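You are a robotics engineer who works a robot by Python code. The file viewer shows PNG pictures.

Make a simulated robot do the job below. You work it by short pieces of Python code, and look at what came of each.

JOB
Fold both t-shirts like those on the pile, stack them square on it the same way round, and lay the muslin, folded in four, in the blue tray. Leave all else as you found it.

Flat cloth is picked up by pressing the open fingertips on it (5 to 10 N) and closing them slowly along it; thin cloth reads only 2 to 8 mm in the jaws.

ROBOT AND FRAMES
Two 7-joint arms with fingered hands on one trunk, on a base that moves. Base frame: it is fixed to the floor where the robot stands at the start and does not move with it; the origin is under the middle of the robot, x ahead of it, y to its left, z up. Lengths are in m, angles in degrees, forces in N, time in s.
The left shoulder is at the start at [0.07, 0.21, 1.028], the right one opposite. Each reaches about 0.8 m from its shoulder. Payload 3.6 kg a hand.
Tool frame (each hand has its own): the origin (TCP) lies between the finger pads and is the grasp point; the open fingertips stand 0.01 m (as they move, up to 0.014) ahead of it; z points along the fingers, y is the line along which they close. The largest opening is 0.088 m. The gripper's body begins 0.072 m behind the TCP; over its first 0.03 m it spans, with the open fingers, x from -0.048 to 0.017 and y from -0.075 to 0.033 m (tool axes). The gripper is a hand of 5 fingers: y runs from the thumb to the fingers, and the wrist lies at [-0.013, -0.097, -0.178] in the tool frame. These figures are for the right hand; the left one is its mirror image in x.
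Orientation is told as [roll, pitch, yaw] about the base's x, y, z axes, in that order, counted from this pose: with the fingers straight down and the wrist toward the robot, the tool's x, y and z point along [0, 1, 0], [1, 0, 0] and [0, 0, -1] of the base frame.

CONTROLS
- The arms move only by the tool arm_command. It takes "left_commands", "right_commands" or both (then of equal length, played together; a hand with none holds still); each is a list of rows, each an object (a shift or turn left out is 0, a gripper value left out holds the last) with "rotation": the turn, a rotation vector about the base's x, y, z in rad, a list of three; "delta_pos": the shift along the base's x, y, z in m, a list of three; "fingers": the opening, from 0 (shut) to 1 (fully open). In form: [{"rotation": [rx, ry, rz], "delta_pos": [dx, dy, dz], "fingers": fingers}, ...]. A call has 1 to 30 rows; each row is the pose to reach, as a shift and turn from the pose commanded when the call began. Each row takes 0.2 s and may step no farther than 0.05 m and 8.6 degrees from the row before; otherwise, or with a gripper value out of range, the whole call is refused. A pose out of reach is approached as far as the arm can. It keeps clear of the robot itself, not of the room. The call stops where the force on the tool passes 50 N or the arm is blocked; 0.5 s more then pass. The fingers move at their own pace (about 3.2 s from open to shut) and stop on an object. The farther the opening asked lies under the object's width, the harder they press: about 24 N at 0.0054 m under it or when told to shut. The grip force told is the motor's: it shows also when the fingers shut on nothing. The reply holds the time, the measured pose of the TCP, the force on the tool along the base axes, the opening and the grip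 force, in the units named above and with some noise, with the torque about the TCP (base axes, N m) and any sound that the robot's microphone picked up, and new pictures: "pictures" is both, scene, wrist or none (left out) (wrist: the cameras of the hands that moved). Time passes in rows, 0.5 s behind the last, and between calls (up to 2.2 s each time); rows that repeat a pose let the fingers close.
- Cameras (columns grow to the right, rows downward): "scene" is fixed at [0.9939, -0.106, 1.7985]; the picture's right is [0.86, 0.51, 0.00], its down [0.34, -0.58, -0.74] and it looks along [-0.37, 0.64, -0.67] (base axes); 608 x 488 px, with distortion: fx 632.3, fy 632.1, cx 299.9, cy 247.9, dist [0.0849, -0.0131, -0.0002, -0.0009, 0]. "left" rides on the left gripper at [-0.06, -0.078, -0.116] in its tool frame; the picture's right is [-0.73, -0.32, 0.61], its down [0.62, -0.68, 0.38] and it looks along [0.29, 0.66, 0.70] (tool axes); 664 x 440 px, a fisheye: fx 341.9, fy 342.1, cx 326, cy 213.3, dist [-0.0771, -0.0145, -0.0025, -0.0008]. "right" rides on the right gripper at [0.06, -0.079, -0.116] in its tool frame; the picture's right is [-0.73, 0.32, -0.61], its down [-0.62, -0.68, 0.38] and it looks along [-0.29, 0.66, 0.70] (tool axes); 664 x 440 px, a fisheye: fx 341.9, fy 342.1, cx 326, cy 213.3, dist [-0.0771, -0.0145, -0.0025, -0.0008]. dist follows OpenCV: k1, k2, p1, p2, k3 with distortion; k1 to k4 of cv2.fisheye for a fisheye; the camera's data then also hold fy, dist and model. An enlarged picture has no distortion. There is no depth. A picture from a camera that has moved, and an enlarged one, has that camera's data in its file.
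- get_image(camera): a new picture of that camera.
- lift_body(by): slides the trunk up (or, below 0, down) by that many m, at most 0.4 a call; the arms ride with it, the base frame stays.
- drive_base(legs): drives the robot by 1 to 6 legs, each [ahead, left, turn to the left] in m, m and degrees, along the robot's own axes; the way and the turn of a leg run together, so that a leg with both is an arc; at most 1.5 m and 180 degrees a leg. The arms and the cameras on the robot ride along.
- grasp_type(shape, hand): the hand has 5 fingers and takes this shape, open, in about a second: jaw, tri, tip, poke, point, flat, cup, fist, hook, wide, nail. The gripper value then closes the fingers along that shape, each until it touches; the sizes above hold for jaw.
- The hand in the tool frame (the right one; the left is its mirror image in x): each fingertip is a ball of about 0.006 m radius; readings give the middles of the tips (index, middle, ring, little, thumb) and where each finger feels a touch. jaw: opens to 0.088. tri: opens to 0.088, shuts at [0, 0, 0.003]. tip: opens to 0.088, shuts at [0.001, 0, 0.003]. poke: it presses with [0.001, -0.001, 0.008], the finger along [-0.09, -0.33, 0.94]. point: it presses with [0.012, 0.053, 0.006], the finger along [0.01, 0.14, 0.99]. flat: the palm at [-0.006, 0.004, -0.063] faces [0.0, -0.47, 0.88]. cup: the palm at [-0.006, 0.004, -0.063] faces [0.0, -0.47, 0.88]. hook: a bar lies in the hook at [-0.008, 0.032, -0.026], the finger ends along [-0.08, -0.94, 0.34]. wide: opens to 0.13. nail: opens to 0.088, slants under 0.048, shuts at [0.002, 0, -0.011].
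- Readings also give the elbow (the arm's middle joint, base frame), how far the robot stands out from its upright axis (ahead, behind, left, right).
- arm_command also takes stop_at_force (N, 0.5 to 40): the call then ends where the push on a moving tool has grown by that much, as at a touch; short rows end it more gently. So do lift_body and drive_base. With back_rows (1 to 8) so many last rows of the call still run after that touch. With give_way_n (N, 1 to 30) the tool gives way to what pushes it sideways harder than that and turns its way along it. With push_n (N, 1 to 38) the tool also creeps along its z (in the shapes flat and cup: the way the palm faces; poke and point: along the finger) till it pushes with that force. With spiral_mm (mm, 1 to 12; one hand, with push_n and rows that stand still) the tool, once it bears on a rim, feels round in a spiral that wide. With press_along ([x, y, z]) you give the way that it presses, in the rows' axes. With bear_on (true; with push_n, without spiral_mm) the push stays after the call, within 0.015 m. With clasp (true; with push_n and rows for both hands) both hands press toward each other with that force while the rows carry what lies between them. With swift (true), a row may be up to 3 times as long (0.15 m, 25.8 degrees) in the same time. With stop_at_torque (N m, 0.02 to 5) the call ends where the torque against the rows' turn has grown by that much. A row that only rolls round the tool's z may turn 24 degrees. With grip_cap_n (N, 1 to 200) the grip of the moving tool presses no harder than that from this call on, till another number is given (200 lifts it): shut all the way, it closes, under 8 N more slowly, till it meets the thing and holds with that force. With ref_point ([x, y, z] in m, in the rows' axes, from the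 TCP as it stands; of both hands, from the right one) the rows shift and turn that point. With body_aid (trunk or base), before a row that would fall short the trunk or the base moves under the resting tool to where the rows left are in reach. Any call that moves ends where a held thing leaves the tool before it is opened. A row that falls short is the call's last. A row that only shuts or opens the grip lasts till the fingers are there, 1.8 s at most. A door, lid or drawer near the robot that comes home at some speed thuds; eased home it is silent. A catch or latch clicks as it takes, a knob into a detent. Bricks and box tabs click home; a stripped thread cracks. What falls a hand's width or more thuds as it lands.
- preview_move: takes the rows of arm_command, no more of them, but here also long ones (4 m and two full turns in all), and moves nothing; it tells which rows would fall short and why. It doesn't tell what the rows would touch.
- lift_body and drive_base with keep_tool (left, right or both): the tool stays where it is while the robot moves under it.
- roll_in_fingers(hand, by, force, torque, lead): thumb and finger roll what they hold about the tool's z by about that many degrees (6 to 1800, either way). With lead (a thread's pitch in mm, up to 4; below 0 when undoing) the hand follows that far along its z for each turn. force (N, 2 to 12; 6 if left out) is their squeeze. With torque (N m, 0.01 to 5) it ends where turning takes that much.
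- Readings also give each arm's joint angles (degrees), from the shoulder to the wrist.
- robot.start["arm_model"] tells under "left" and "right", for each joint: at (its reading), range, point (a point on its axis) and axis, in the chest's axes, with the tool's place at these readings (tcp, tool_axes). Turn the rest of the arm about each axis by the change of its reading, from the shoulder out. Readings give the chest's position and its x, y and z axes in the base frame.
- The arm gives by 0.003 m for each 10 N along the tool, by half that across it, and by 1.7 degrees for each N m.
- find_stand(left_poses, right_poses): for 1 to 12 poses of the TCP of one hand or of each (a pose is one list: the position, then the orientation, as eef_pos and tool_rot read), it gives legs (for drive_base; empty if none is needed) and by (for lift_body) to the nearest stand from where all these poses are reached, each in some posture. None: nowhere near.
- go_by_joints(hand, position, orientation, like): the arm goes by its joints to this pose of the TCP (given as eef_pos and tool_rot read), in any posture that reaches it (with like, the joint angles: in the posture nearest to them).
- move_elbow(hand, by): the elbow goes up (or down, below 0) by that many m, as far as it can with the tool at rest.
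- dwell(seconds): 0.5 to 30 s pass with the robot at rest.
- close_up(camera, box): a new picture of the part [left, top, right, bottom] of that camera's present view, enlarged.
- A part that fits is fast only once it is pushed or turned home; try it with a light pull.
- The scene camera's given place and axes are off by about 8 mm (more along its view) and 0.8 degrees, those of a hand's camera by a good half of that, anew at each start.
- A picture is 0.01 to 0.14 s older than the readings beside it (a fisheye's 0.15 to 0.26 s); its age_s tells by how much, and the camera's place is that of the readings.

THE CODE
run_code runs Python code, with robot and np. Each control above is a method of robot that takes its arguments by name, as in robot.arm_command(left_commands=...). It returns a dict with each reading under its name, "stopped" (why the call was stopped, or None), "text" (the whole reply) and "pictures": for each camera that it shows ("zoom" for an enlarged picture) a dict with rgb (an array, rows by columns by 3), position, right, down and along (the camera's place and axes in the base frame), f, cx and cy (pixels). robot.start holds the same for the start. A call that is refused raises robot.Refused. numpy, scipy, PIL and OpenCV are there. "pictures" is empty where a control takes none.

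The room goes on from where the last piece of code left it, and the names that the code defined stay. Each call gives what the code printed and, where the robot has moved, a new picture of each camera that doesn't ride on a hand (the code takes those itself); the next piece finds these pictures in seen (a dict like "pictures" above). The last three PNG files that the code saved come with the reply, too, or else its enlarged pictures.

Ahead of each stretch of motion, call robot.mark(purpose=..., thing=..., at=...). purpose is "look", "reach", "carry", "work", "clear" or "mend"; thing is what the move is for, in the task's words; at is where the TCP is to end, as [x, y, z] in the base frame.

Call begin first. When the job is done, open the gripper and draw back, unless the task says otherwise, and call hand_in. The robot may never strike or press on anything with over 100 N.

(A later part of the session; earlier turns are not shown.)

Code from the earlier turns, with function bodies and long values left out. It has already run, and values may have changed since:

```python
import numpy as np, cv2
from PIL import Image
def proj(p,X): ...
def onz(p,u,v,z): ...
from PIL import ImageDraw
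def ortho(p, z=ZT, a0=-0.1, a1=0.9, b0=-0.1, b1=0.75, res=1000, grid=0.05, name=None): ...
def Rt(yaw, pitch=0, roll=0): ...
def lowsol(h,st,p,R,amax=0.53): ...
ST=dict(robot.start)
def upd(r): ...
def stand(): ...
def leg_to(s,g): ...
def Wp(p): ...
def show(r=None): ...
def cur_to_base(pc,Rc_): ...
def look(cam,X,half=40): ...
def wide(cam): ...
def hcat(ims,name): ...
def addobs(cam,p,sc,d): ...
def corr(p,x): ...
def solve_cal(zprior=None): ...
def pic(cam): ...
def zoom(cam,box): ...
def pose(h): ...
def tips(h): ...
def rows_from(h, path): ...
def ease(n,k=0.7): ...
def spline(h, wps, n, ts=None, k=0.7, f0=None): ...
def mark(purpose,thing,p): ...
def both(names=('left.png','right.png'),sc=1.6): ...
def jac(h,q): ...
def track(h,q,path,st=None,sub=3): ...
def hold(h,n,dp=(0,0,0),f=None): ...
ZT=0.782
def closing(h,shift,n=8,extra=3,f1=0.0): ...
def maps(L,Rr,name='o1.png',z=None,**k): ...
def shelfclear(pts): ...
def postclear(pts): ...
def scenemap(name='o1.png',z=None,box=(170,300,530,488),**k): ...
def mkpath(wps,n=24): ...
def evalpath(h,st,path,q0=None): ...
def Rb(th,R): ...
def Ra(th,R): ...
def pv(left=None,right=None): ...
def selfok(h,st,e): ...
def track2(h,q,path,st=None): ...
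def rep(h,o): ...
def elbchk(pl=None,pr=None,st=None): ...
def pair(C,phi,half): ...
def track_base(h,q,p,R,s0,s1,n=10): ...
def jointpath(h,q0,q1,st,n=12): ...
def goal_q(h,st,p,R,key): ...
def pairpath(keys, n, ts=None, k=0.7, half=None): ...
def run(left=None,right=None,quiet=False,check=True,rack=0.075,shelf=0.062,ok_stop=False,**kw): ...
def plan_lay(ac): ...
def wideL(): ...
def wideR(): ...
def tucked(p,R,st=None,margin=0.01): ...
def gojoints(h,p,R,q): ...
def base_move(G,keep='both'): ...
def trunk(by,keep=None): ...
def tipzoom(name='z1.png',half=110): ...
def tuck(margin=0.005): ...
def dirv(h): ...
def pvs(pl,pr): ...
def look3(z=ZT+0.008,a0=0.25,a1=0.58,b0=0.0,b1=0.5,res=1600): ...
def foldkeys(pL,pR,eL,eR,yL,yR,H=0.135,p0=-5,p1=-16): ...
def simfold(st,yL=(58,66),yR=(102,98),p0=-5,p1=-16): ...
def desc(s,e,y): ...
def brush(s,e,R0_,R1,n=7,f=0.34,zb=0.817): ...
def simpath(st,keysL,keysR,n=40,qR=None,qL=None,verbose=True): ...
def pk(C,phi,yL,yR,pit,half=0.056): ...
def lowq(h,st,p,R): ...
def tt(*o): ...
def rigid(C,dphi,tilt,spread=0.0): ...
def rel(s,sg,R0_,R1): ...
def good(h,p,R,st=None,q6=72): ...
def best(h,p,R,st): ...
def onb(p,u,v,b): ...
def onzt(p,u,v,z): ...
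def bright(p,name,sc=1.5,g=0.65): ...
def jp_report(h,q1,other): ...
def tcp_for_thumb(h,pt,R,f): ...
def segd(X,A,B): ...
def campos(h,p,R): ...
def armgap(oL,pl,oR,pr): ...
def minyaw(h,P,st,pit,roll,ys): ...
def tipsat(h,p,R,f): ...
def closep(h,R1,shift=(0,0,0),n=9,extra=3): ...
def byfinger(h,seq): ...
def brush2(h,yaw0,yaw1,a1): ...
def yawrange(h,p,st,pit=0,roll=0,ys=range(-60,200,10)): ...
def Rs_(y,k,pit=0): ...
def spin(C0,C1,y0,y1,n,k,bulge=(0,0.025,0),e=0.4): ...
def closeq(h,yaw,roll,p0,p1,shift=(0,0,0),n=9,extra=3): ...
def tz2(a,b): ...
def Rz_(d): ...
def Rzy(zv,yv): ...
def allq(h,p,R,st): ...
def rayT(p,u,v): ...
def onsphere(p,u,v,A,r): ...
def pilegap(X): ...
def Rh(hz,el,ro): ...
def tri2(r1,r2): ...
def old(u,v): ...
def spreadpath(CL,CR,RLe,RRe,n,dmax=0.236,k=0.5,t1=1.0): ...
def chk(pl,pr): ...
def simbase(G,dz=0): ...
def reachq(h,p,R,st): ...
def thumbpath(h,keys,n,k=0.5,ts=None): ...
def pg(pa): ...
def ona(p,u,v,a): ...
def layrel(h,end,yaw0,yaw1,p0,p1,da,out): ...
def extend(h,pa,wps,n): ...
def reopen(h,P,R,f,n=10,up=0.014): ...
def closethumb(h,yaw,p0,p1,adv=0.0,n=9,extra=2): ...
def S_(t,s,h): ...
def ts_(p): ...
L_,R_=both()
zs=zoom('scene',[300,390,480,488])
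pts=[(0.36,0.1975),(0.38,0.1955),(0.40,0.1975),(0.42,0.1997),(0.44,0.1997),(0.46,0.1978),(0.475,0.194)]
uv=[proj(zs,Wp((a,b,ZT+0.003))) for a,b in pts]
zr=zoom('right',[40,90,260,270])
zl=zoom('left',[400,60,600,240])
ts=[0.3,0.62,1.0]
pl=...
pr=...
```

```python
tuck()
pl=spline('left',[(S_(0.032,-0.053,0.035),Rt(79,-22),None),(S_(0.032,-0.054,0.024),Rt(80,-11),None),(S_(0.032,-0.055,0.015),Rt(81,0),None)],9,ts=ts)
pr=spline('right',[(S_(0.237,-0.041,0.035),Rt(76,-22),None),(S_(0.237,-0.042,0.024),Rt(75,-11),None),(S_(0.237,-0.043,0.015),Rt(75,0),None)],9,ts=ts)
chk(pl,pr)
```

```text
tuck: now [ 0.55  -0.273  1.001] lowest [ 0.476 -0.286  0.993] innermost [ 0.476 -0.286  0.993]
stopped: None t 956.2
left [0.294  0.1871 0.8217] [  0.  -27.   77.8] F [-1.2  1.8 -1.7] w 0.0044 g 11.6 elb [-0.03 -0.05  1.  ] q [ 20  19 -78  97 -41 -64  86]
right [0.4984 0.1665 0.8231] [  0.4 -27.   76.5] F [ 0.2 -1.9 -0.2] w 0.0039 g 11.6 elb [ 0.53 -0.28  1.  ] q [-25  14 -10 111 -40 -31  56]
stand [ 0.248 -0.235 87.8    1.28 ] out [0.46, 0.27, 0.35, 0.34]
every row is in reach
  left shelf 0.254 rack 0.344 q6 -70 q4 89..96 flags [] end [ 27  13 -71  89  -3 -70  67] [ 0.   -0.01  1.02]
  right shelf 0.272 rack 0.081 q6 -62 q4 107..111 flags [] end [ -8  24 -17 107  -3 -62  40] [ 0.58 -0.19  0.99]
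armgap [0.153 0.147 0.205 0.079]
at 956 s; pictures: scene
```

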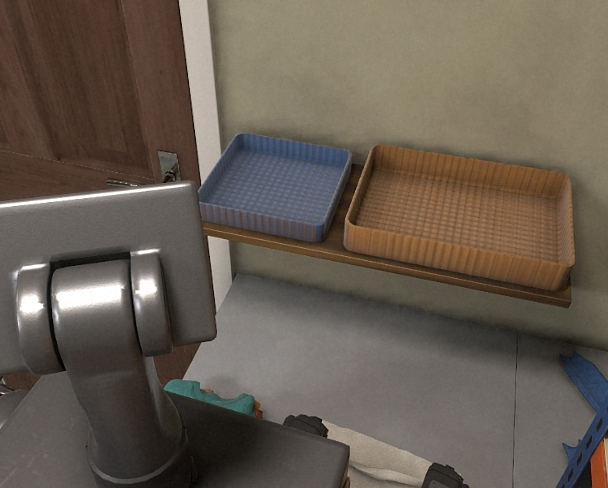

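```python
p,R=pose('right'); x=tucked(p,R,margin=0.008); print(np.round(x[1]),x[2])
o=jointpath('right',ST['right_joint angles'],x[1],stand())
tcps=np.array([y[2] if len(y)>2 else y[1][-1] for y in o]); print(np.round(tcps,4))
```

```text
[-27.   4.  -2. 111. -29. -25.  36.] [ 0.47603781 -0.28646608  0.99317859]
right joint path tcp [[0.5, 0.17, 0.82], [0.5, 0.17, 0.82], [0.5, 0.17, 0.82], [0.5, 0.17, 0.82], [0.5, 0.17, 0.82], [0.5, 0.17, 0.82]]
  right shelf 0.337 rack 0.112 q6 -31 q4 111..111 flags [] end [-27   4  -2 111 -29 -25  36] [ 0.48 -0.29  0.99]
[0 0 0 0 0 0 0 0 0 0 0 0]
at 956 s; pictures: none, as the robot has not moved
```

```python
dev=max(np.linalg.norm(y[4]-o[0][4]) for y in o); print('dev',dev)
assert dev<0.006
gojoints('right',p,R,x[1])
pl=spline('left',[(S_(0.032,-0.053,0.035),Rt(79,-22),None),(S_(0.032,-0.054,0.024),Rt(80,-11),None),(S_(0.032,-0.055,0.015),Rt(81,0),None)],9,ts=ts)
pr=spline('right',[(S_(0.237,-0.041,0.035),Rt(75,-22),None),(S_(0.237,-0.042,0.024),Rt(74,-11),None),(S_(0.237,-0.043,0.015),Rt(74,0),None)],9,ts=ts)
chk(pl,pr)
mark('work','muslin',pr[-1][0])
r=run(left=pl,right=pr,rack=0.095)
L_,R_=both()
zs=zoom('scene',[300,390,480,488])
ortho(zs,z=ZT+0.003,a0=0.26,a1=0.56,b0=0.12,b1=0.30,res=3200,grid=0.02,name='o1.png');
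```

```text
dev 0.001976676700628398
right joint path tcp [[0.5, 0.17, 0.82], [0.5, 0.17, 0.82], [0.5, 0.17, 0.82], [0.5, 0.17, 0.82], [0.5, 0.17, 0.82], [0.5, 0.17, 0.82]]
  right shelf 0.337 rack 0.112 q6 -31 q4 111..111 flags [] end [-27   4  -2 111 -29 -25  36] [ 0.48 -0.29  0.99]
stopped: None t 957.3
left [0.2942 0.1872 0.8216] [  0.1 -27.   77.8] F [-0.8  1.7 -2.2] w 0.0044 g 11.8 elb [-0.03 -0.05  1.  ] q [ 20  19 -78  96 -41 -64  86]
right [0.4979 0.1666 0.8232] [  0.4 -26.7  76.4] F [ 0.5 -1.5  0. ] w 0.0039 g 11.7 elb [ 0.47 -0.29  0.99] q [-26   3  -2 111 -28 -25  34]
stand [ 0.248 -0.235 87.8    1.281] out [0.46, 0.27, 0.35, 0.28]
every row is in reach
  left shelf 0.254 rack 0.344 q6 -70 q4 89..96 flags [] end [ 27  13 -71  89  -3 -70  67] [ 0.   -0.01  1.02]
  right shelf 0.271 rack 0.122 q6 -61 q4 107..111 flags [] end [-11  10  -5 107  -6 -61  25] [ 0.51 -0.2   0.98]
armgap [0.151 0.145 0.205 0.078]
stopped: None t 959.5
left [0.2964 0.2025 0.7985] [-0.3  0.1 81.3] F [-0.4 -0.5  3.9] w 0.0048 g 11.3 elb [ 0.   -0.01  1.01] q [ 27  13 -70  90  -4 -70  67]
right [0.5011 0.1836 0.7971] [ 0.  -0.4 74.2] F [ 0.5 -1.1  0.4] w 0.0039 g 11.7 elb [ 0.54 -0.2   0.98] q [-10  16 -11 107  -5 -61  33]
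stand [ 0.248 -0.235 87.8    1.281] out [0.49, 0.27, 0.32, 0.36]
at 959 s; pictures: scene, left.png, right.png, o1.png
```

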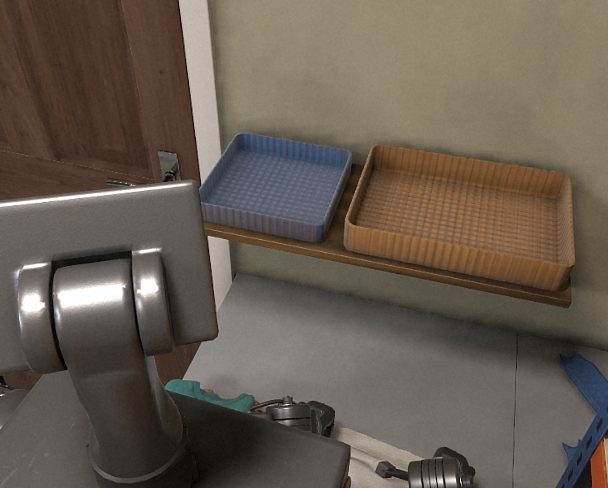

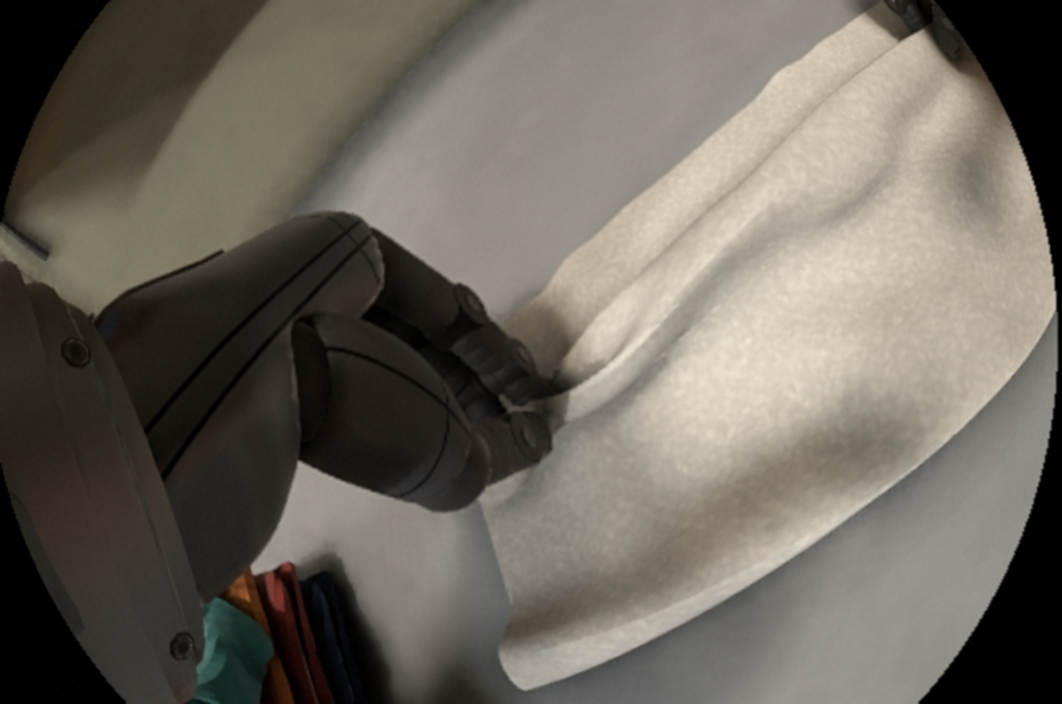

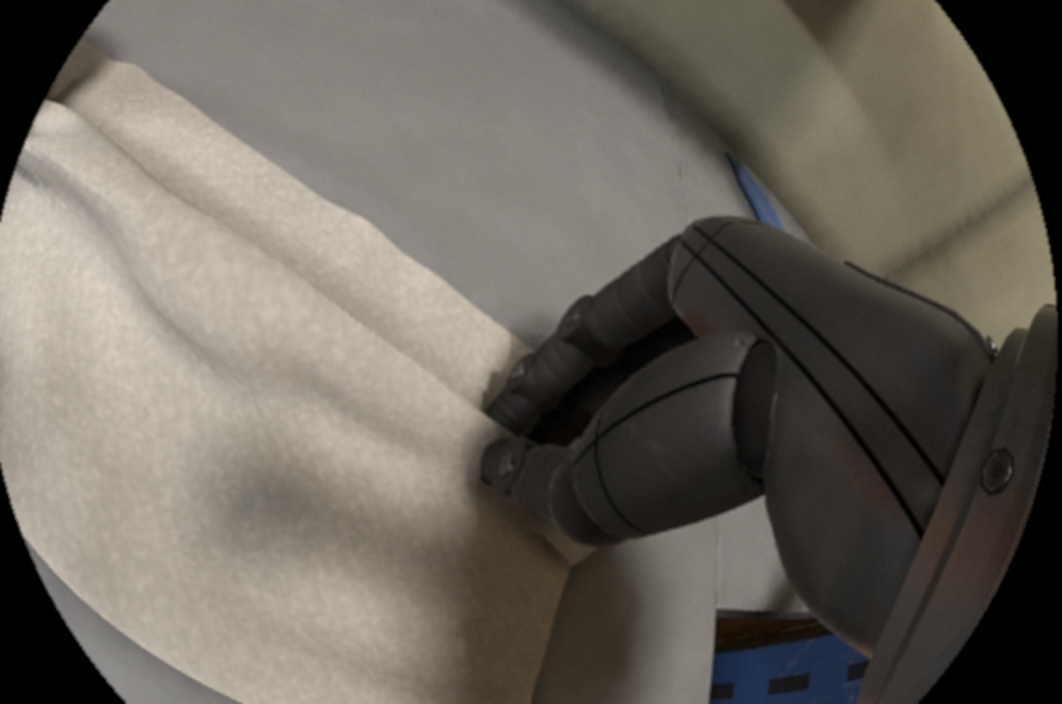

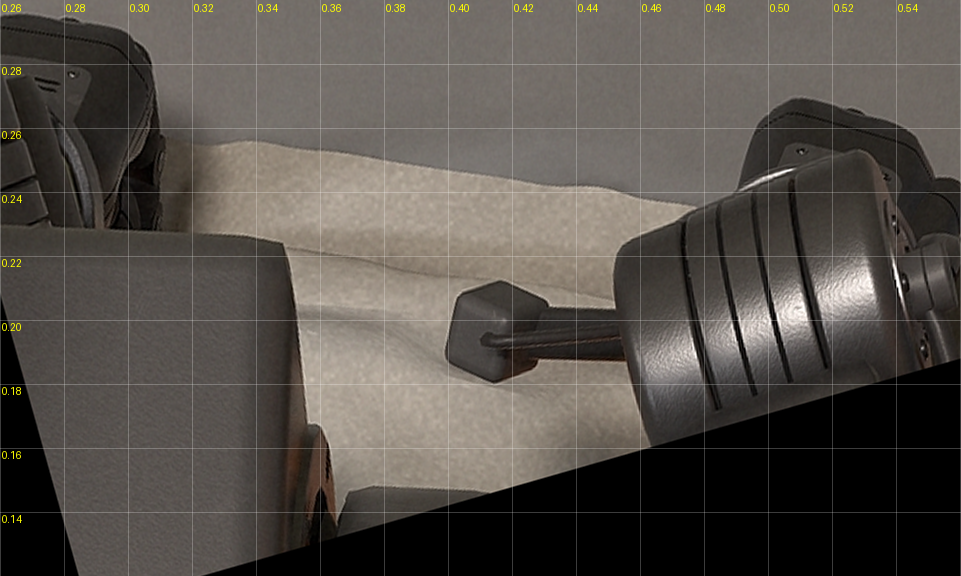

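```python
zl=zoom('left',[300,150,450,320]); bright(zl,'z1.png',1.3,0.8)
zr=zoom('right',[230,200,390,370]); bright(zr,'z2.png',1.3,0.7)
zl2=zoom('left',[520,0,664,140]); bright(zl2,'z3.png',1.3,0.75)
```

```text
at 959 s; pictures: z1.png, z2.png, z3.png
```

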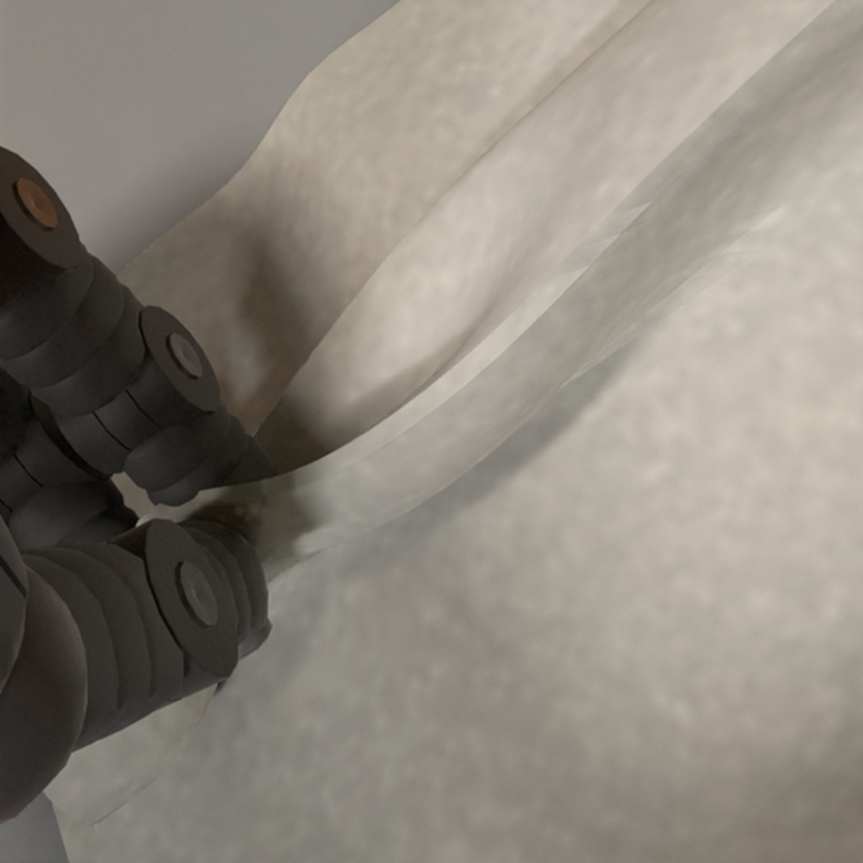

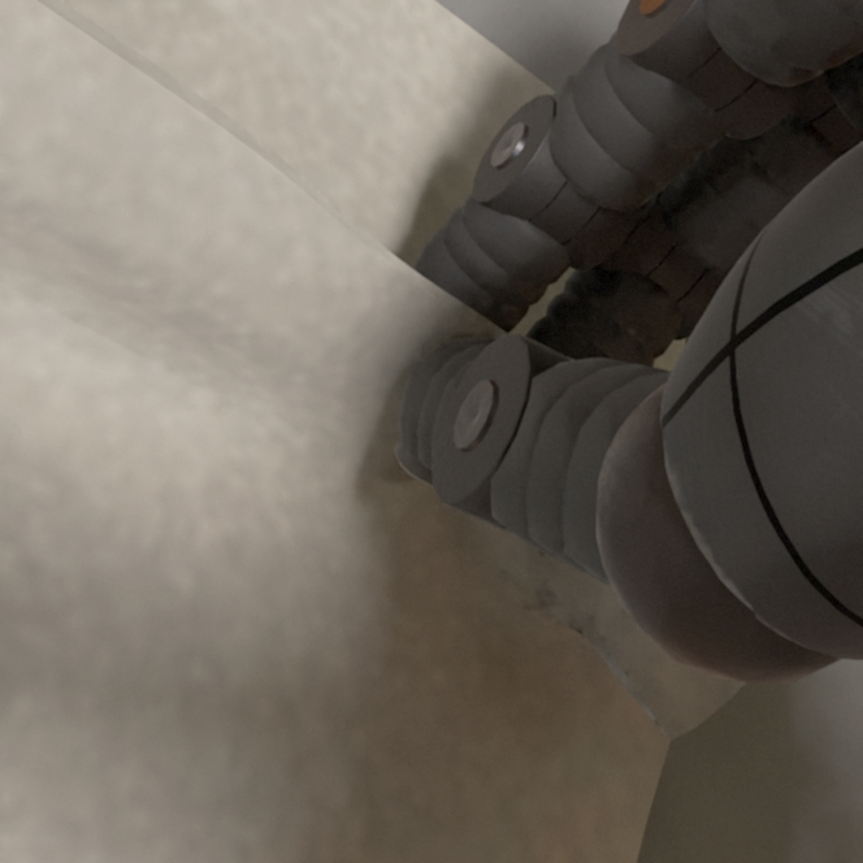

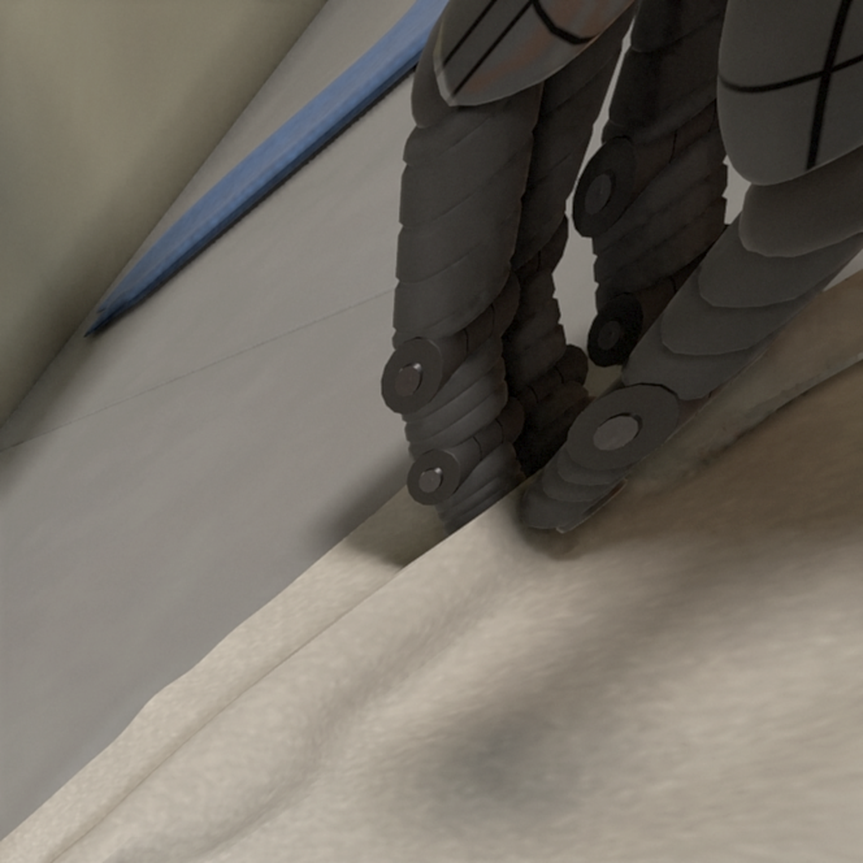

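```python
ts=[0.25,0.7,1.0]
pl=spline('left',[(S_(0.032,-0.061,0.024),Rt(80,-7),None),(S_(0.032,-0.085,0.025),Rt(79,-18),None),(S_(0.032,-0.100,0.021),Rt(79,-22),None)],9,ts=ts)
pr=spline('right',[(S_(0.238,-0.049,0.023),Rt(74,-7),None),(S_(0.238,-0.073,0.024),Rt(75,-18),None),(S_(0.238,-0.088,0.021),Rt(75,-22),None)],9,ts=ts)
chk(pl,pr); print(pg(pl))
assert pg(pl)>0.01
mark('mend','muslin',pr[-1][0])
r=run(left=pl,right=pr,rack=0.09)
L_,R_=both()
zs=zoom('scene',[300,390,480,488])
ortho(zs,z=ZT+0.003,a0=0.26,a1=0.56,b0=0.12,b1=0.30,res=3200,grid=0.02,name='o1.png');
```

```text
every row is in reach
  left shelf 0.256 rack 0.345 q6 -70 q4 91..98 flags [] end [ 17  19 -78  97 -39 -66  84] [-0.03 -0.06  1.  ]
  right shelf 0.276 rack 0.106 q6 -60 q4 108..112 flags [] end [-29   8  -6 112 -34 -31  46] [ 0.5 -0.3  1. ]
armgap [0.153 0.146 0.206 0.079]
0.03221343793295703
stopped: None t 961.8
left [0.2895 0.1581 0.8016] [  0.4 -21.8  78.7] F [-1.   1.9 -1.1] w 0.0048 g 12.1 elb [-0.03 -0.06  1.  ] q [ 17  19 -78  97 -38 -66  84]
right [0.4951 0.14   0.8023] [  0.1 -22.   74.9] F [ 0.3 -1.4 -0.2] w 0.0039 g 11.9 elb [ 0.52 -0.29  1.  ] q [-28  13 -10 112 -38 -33  53]
stand [ 0.248 -0.235 87.8    1.281] out [0.43, 0.27, 0.35, 0.33]
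at 962 s; pictures: scene, left.png, right.png, o1.png
```

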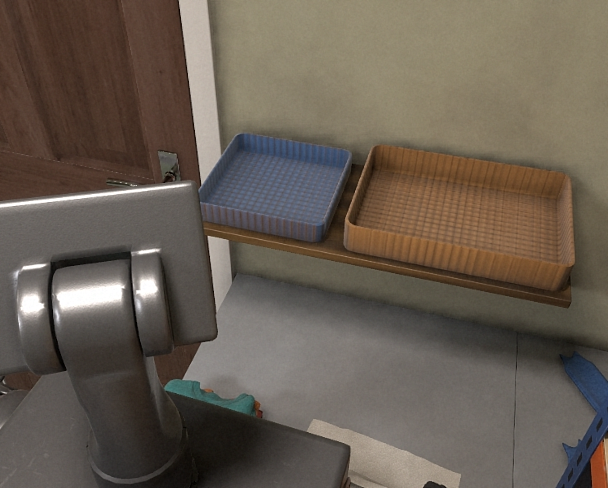

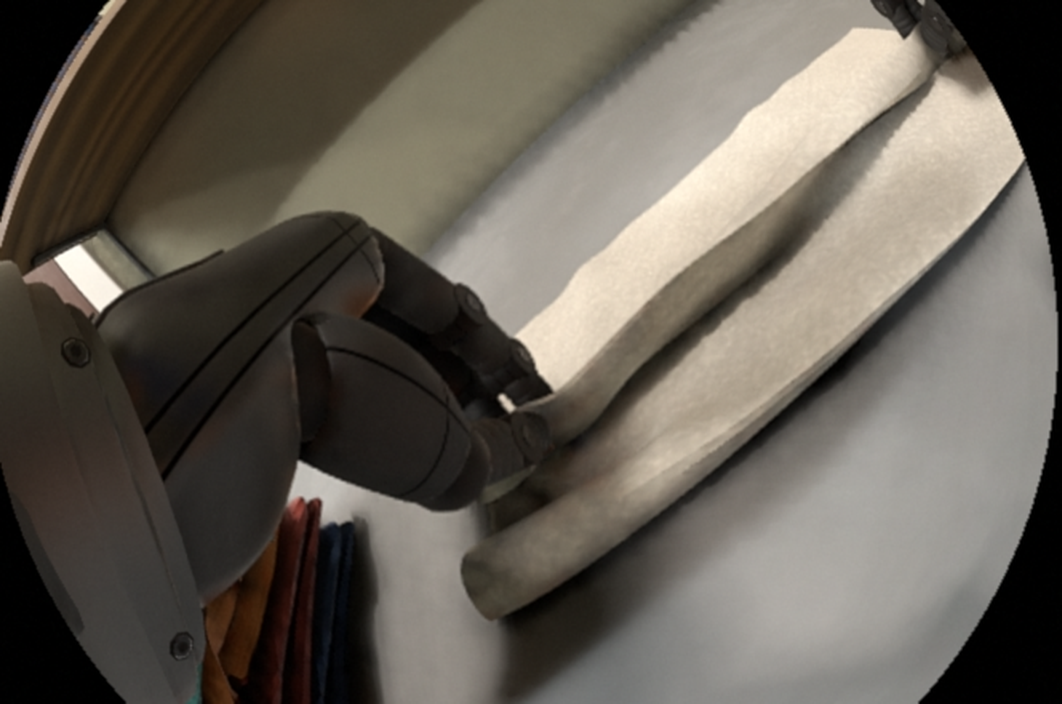

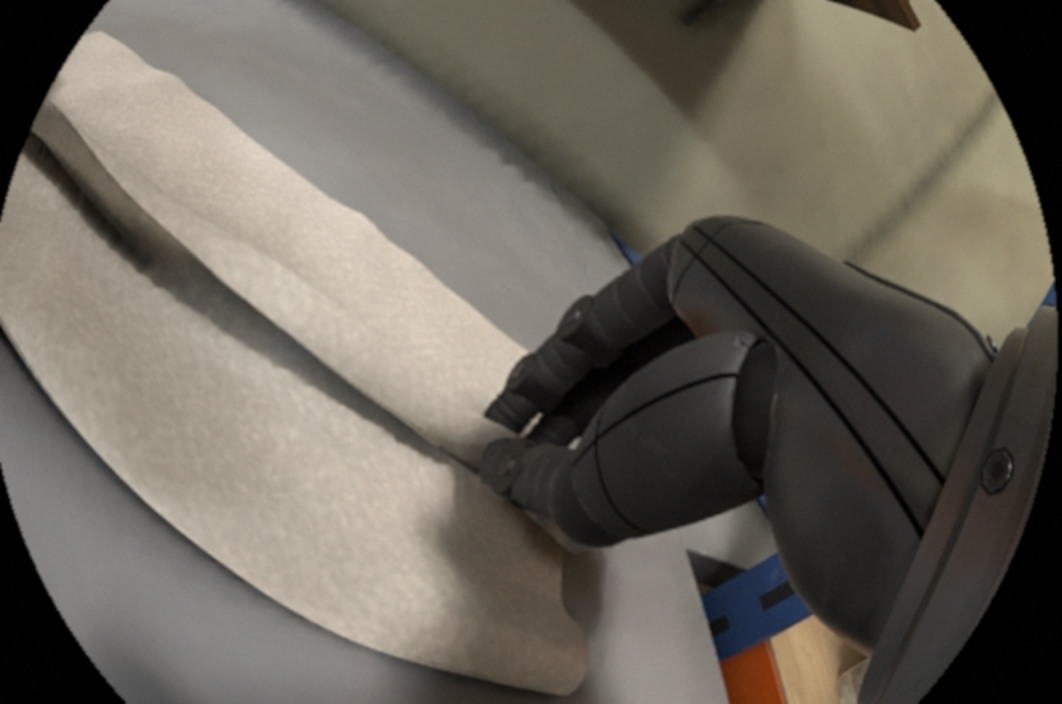

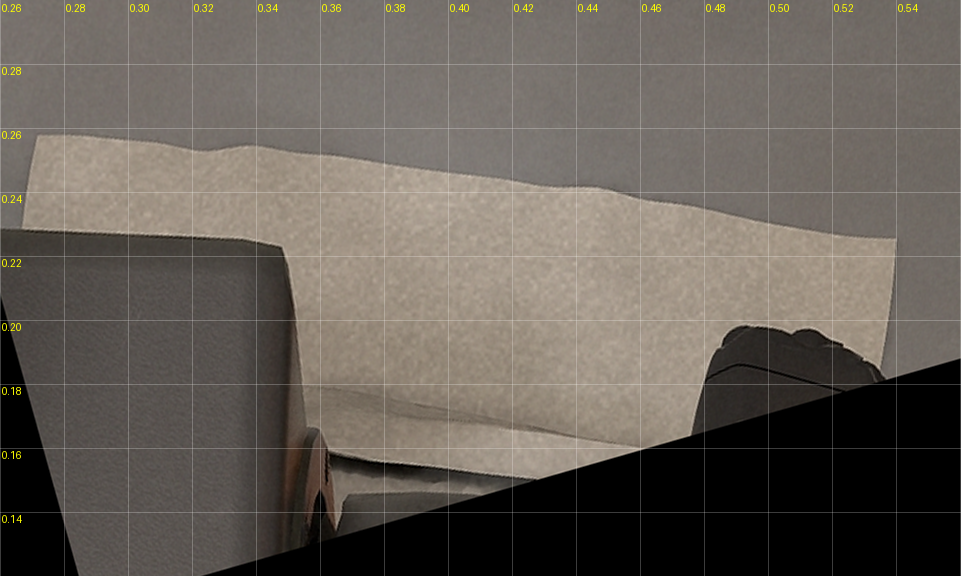

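```python
def stretch(p,name,sc=1.5,lo=None,hi=None):
    g=cv2.cvtColor(p['rgb'],cv2.COLOR_RGB2GRAY).astype(np.float32); g=cv2.GaussianBlur(g,(0,0),1.0)
    lo=np.percentile(g,25) if lo is None else lo; hi=np.percentile(g,99.5) if hi is None else hi
    Image.fromarray(np.clip((g-lo)/(hi-lo)*255,0,255).astype(np.uint8)).resize((int(g.shape[1]*sc),int(g.shape[0]*sc)),Image.LANCZOS).save(name)
zs=zoom('scene',[345,440,435,488]); stretch(zs,'z3.png',1.6,lo=110)
zr=zoom('right',[60,60,320,300]); stretch(zr,'z2.png',1.5)
zl=zoom('left',[400,10,620,210]); stretch(zl,'z1.png',1.5)
```

```text
at 962 s; pictures: z3.png, z2.png, z1.png
```

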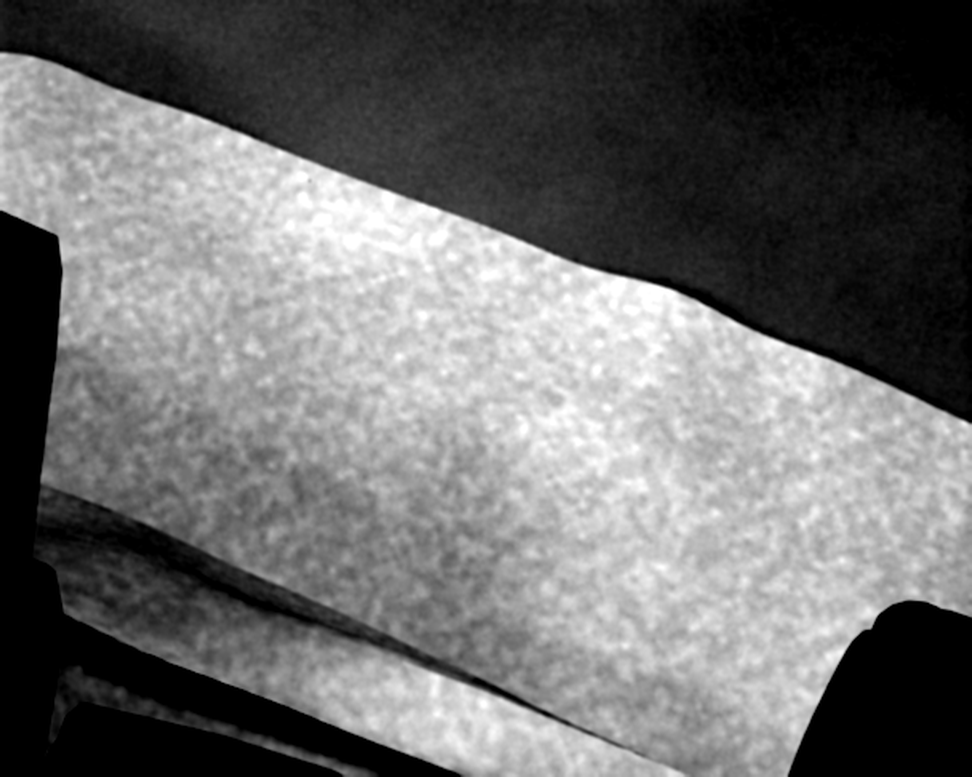

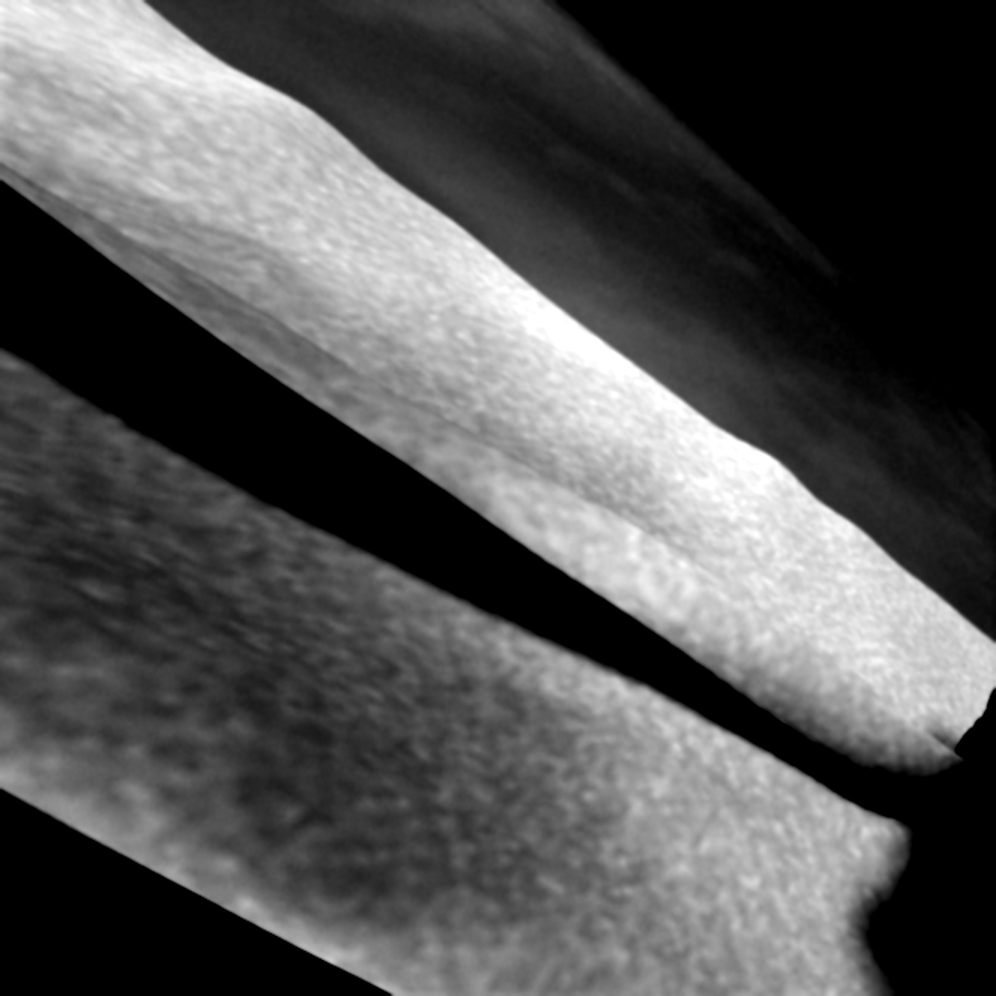

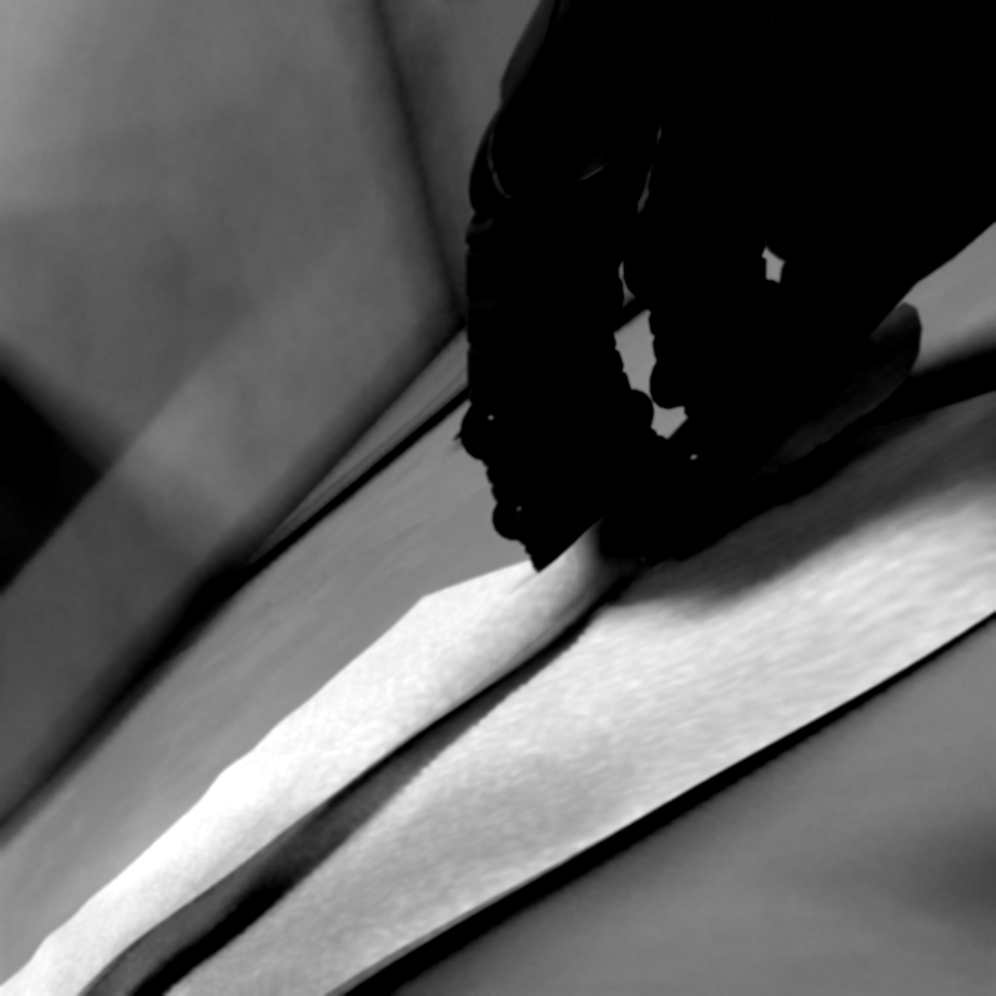

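```python
Dp=np.array([0.2715,0.2575,ZT]); nb=np.array([0.118,0.993,0]); ub=np.array([0.993,-0.118,0])
print(ts_(pose('left')[0]),ts_(pose('right')[0]))
ts=[0.22,0.45,0.68,0.86,1.0]
def lay2(t,sf,y0,y1):
    s0=sf-0.043
    return [(S_(t,s0+0.001,0.038),Rt(y0,-29),None),(S_(t,sf-0.018,0.040),Rt((y0+y1)/2,-36),None),(S_(t,sf+0.009,0.035),Rt(y1,-40),None),(S_(t,sf+0.005,0.024),Rt(y1,-40),None),(S_(t,sf-0.002,0.016),Rt(y1,-38),None)]
pl=spline('left',lay2(0.032,-0.055,80,82),14,ts=ts,k=0.3)
pr=spline('right',lay2(0.238,-0.042,76,78),14,ts=ts,k=0.3)
chk(pl,pr); print(pg(pl)); print(min(campos(h,p,R)[2] for h,pa in(('left',pl),('right',pr)) for p,R,_ in pa))
o=track2('left',ST['left_joint angles'],pl)
print('forearm-pile',min(pilegap(x[1][3]*(1-t)+x[1][5]*t) for x in o for t in np.linspace(0,1,12)),'wrist',np.round(o[-1][1][5],3),np.round(o[-1][1][6],3))
```

```text
[ 0.03  -0.097  0.02 ] [ 0.236 -0.09   0.02 ]
every row is in reach
  left shelf 0.337 rack 0.352 q6 -68 q4 82..99 flags [] end [ 17  14 -80  82 -61 -65 103] [-0.   -0.06  0.99]
  right shelf 0.348 rack 0.120 q6 -32 q4 97..113 flags [] end [-23   5  -3  97 -90 -13  97] [ 0.48 -0.27  0.99]
armgap [0.15  0.145 0.206 0.079]
0.03271946148342647
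0.8407719908676526
forearm-pile 0.056161703419760914 wrist [0.258 0.015 0.878] [0.266 0.068 0.864]
at 962 s; pictures: scene
```

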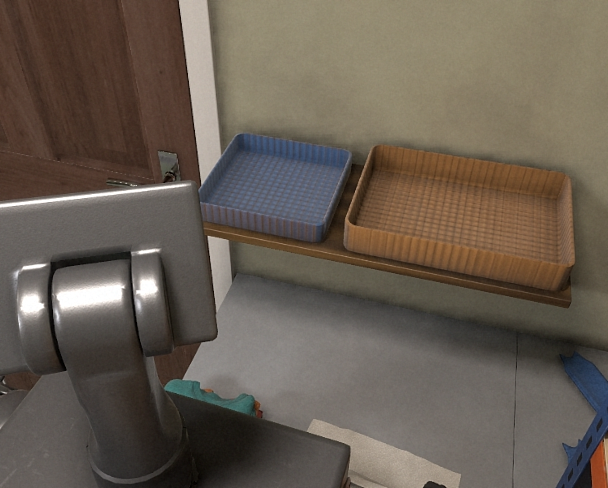

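```python
def lay2(t,sf,y0,y1,pm=-36):
    s0=sf-0.043
    return [(S_(t,s0+0.001,0.038),Rt(y0,-28),None),(S_(t,sf-0.018,0.040),Rt((y0+y1)/2,pm+3),None),(S_(t,sf+0.009,0.035),Rt(y1,pm),None),(S_(t,sf+0.005,0.024),Rt(y1,pm),None),(S_(t,sf-0.002,0.016),Rt(y1,pm+2),None)]
def fpile(pl):
    o=track2('left',ST['left_joint angles'],pl); return round(min(pilegap(x[1][3]*(1-t)+x[1][5]*t) for x in o for t in np.linspace(0,1,12)),3)
pr=spline('right',lay2(0.238,-0.042,75,75),14,ts=ts,k=0.3)
for y in (84,88):
    pl=spline('left',lay2(0.032,-0.055,81,y),14,ts=ts,k=0.3); chk(pl,pr); print(y,pg(pl),fpile(pl))
```

```text
every row is in reach
  left shelf 0.329 rack 0.347 q6 -69 q4 84..99 flags [] end [ 18  13 -79  84 -55 -66  98] [ 0.   -0.06  0.99]
  right shelf 0.338 rack 0.120 q6 -32 q4 100..113 flags [] end [-23   5  -5 100 -67 -19  76] [ 0.48 -0.27  0.99]
armgap [0.139 0.136 0.203 0.07 ]
84 0.03320103729320564 0.062
every row is in reach
  left shelf 0.330 rack 0.338 q6 -70 q4 82..99 flags [] end [ 17  11 -78  82 -55 -69  99] [ 0.01 -0.06  0.99]
  right shelf 0.338 rack 0.120 q6 -32 q4 100..113 flags [] end [-23   5  -5 100 -67 -19  76] [ 0.48 -0.27  0.99]
armgap [0.13  0.129 0.19  0.06 ]
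88 0.03320103729320564 0.069
at 962 s; pictures: scene
```

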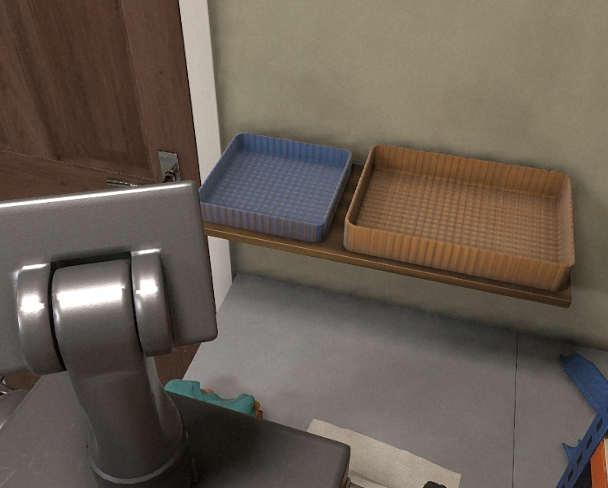

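```python
pr=spline('right',lay2(0.238,-0.042,76,79),14,ts=ts,k=0.3)
pl=spline('left',lay2(0.032,-0.055,81,85),14,ts=ts,k=0.3); chk(pl,pr); print(fpile(pl))
mark('work','muslin',pr[-1][0])
r=run(left=pl,right=pr,rack=0.09)
L_,R_=both()
zs=zoom('scene',[300,390,480,488])
ortho(zs,z=ZT+0.003,a0=0.26,a1=0.56,b0=0.12,b1=0.30,res=3200,grid=0.02,name='o1.png');
```

```text
every row is in reach
  left shelf 0.329 rack 0.345 q6 -69 q4 83..99 flags [] end [ 17  13 -79  84 -55 -67  98] [ 0.01 -0.06  0.99]
  right shelf 0.339 rack 0.119 q6 -32 q4 100..113 flags [] end [-23   7  -4 100 -62 -14  70] [ 0.49 -0.27  0.99]
armgap [0.147 0.144 0.206 0.074]
0.063
stopped: None t 965.1
left [0.2973 0.197  0.7976] [  0.2 -34.3  84.7] F [-1.2  2.5 -1.6] w 0.0048 g 12.3 elb [ 0.01 -0.07  0.99] q [ 16  13 -77  84 -57 -66  97]
right [0.5028 0.1859 0.7987] [  0.2 -33.9  78.9] F [ 0.6 -2.3 -0.1] w 0.0039 g 12.6 elb [ 0.52 -0.27  0.99] q [-22  13 -10 100 -65 -21  80]
stand [ 0.248 -0.235 87.8    1.28 ] out [0.46, 0.27, 0.32, 0.34]
at 965 s; pictures: scene, left.png, right.png, o1.png
```

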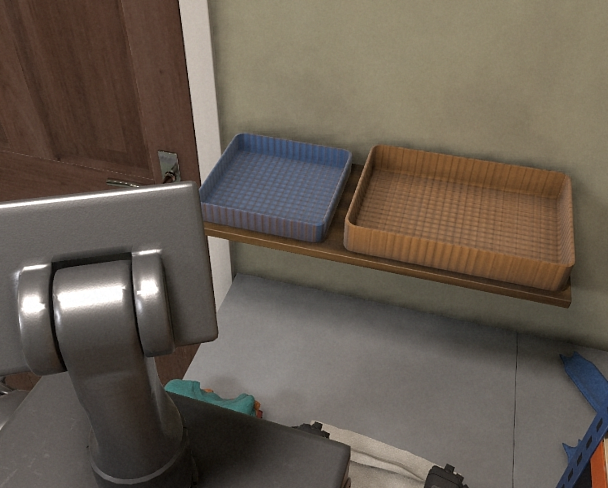

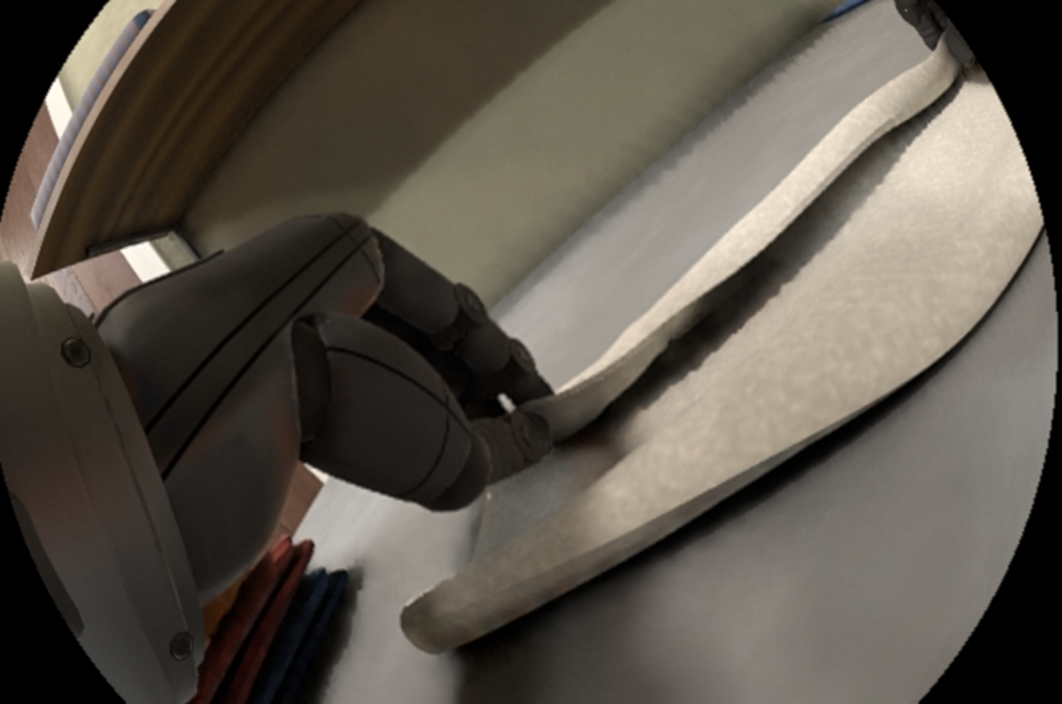

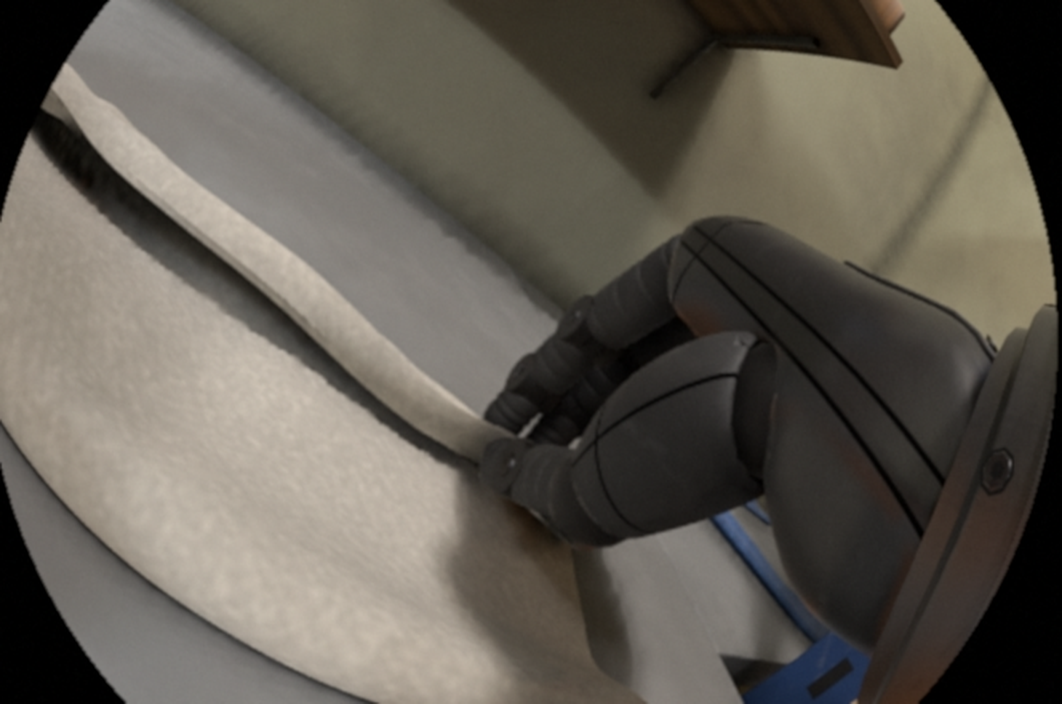

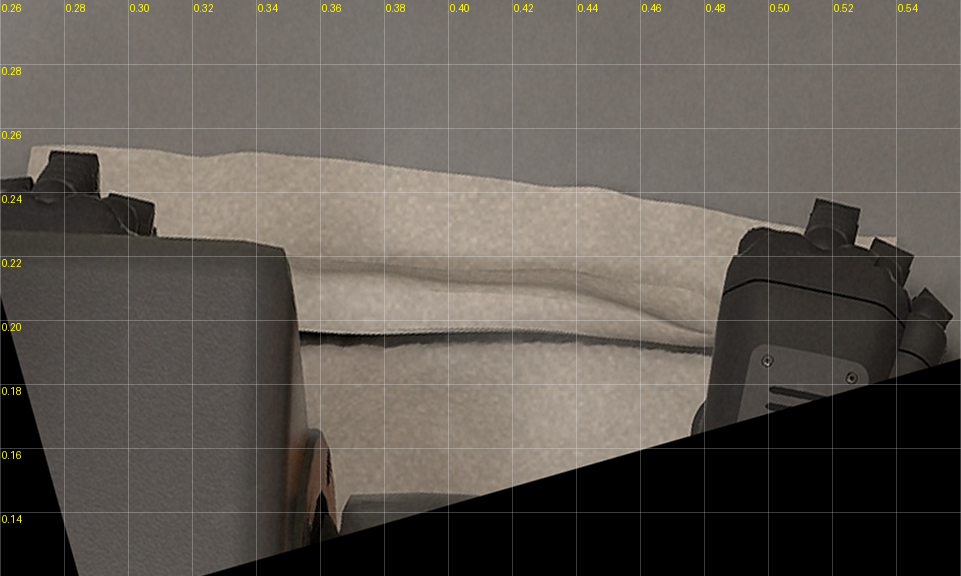

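```python
zs2=zoom('scene',[345,430,435,488]); stretch(zs2,'z3.png',1.6,lo=120)
for p_,pts in((L_,((437,655),(600,578),(800,452),(950,355))),(R_,((5,435),(120,573),(270,663)))):
    print([ts_(onzt(p_,u/1.6,v/1.6,0.787)).tolist() for u,v in pts])
```

```text
[[0.0, -0.116, 0.005], [0.049, -0.117, 0.005], [0.092, -0.117, 0.005], [0.124, -0.126, 0.005]]
[[0.142, -0.125, 0.005], [0.168, -0.127, 0.005], [0.191, -0.126, 0.005]]
at 965 s; pictures: z3.png
```

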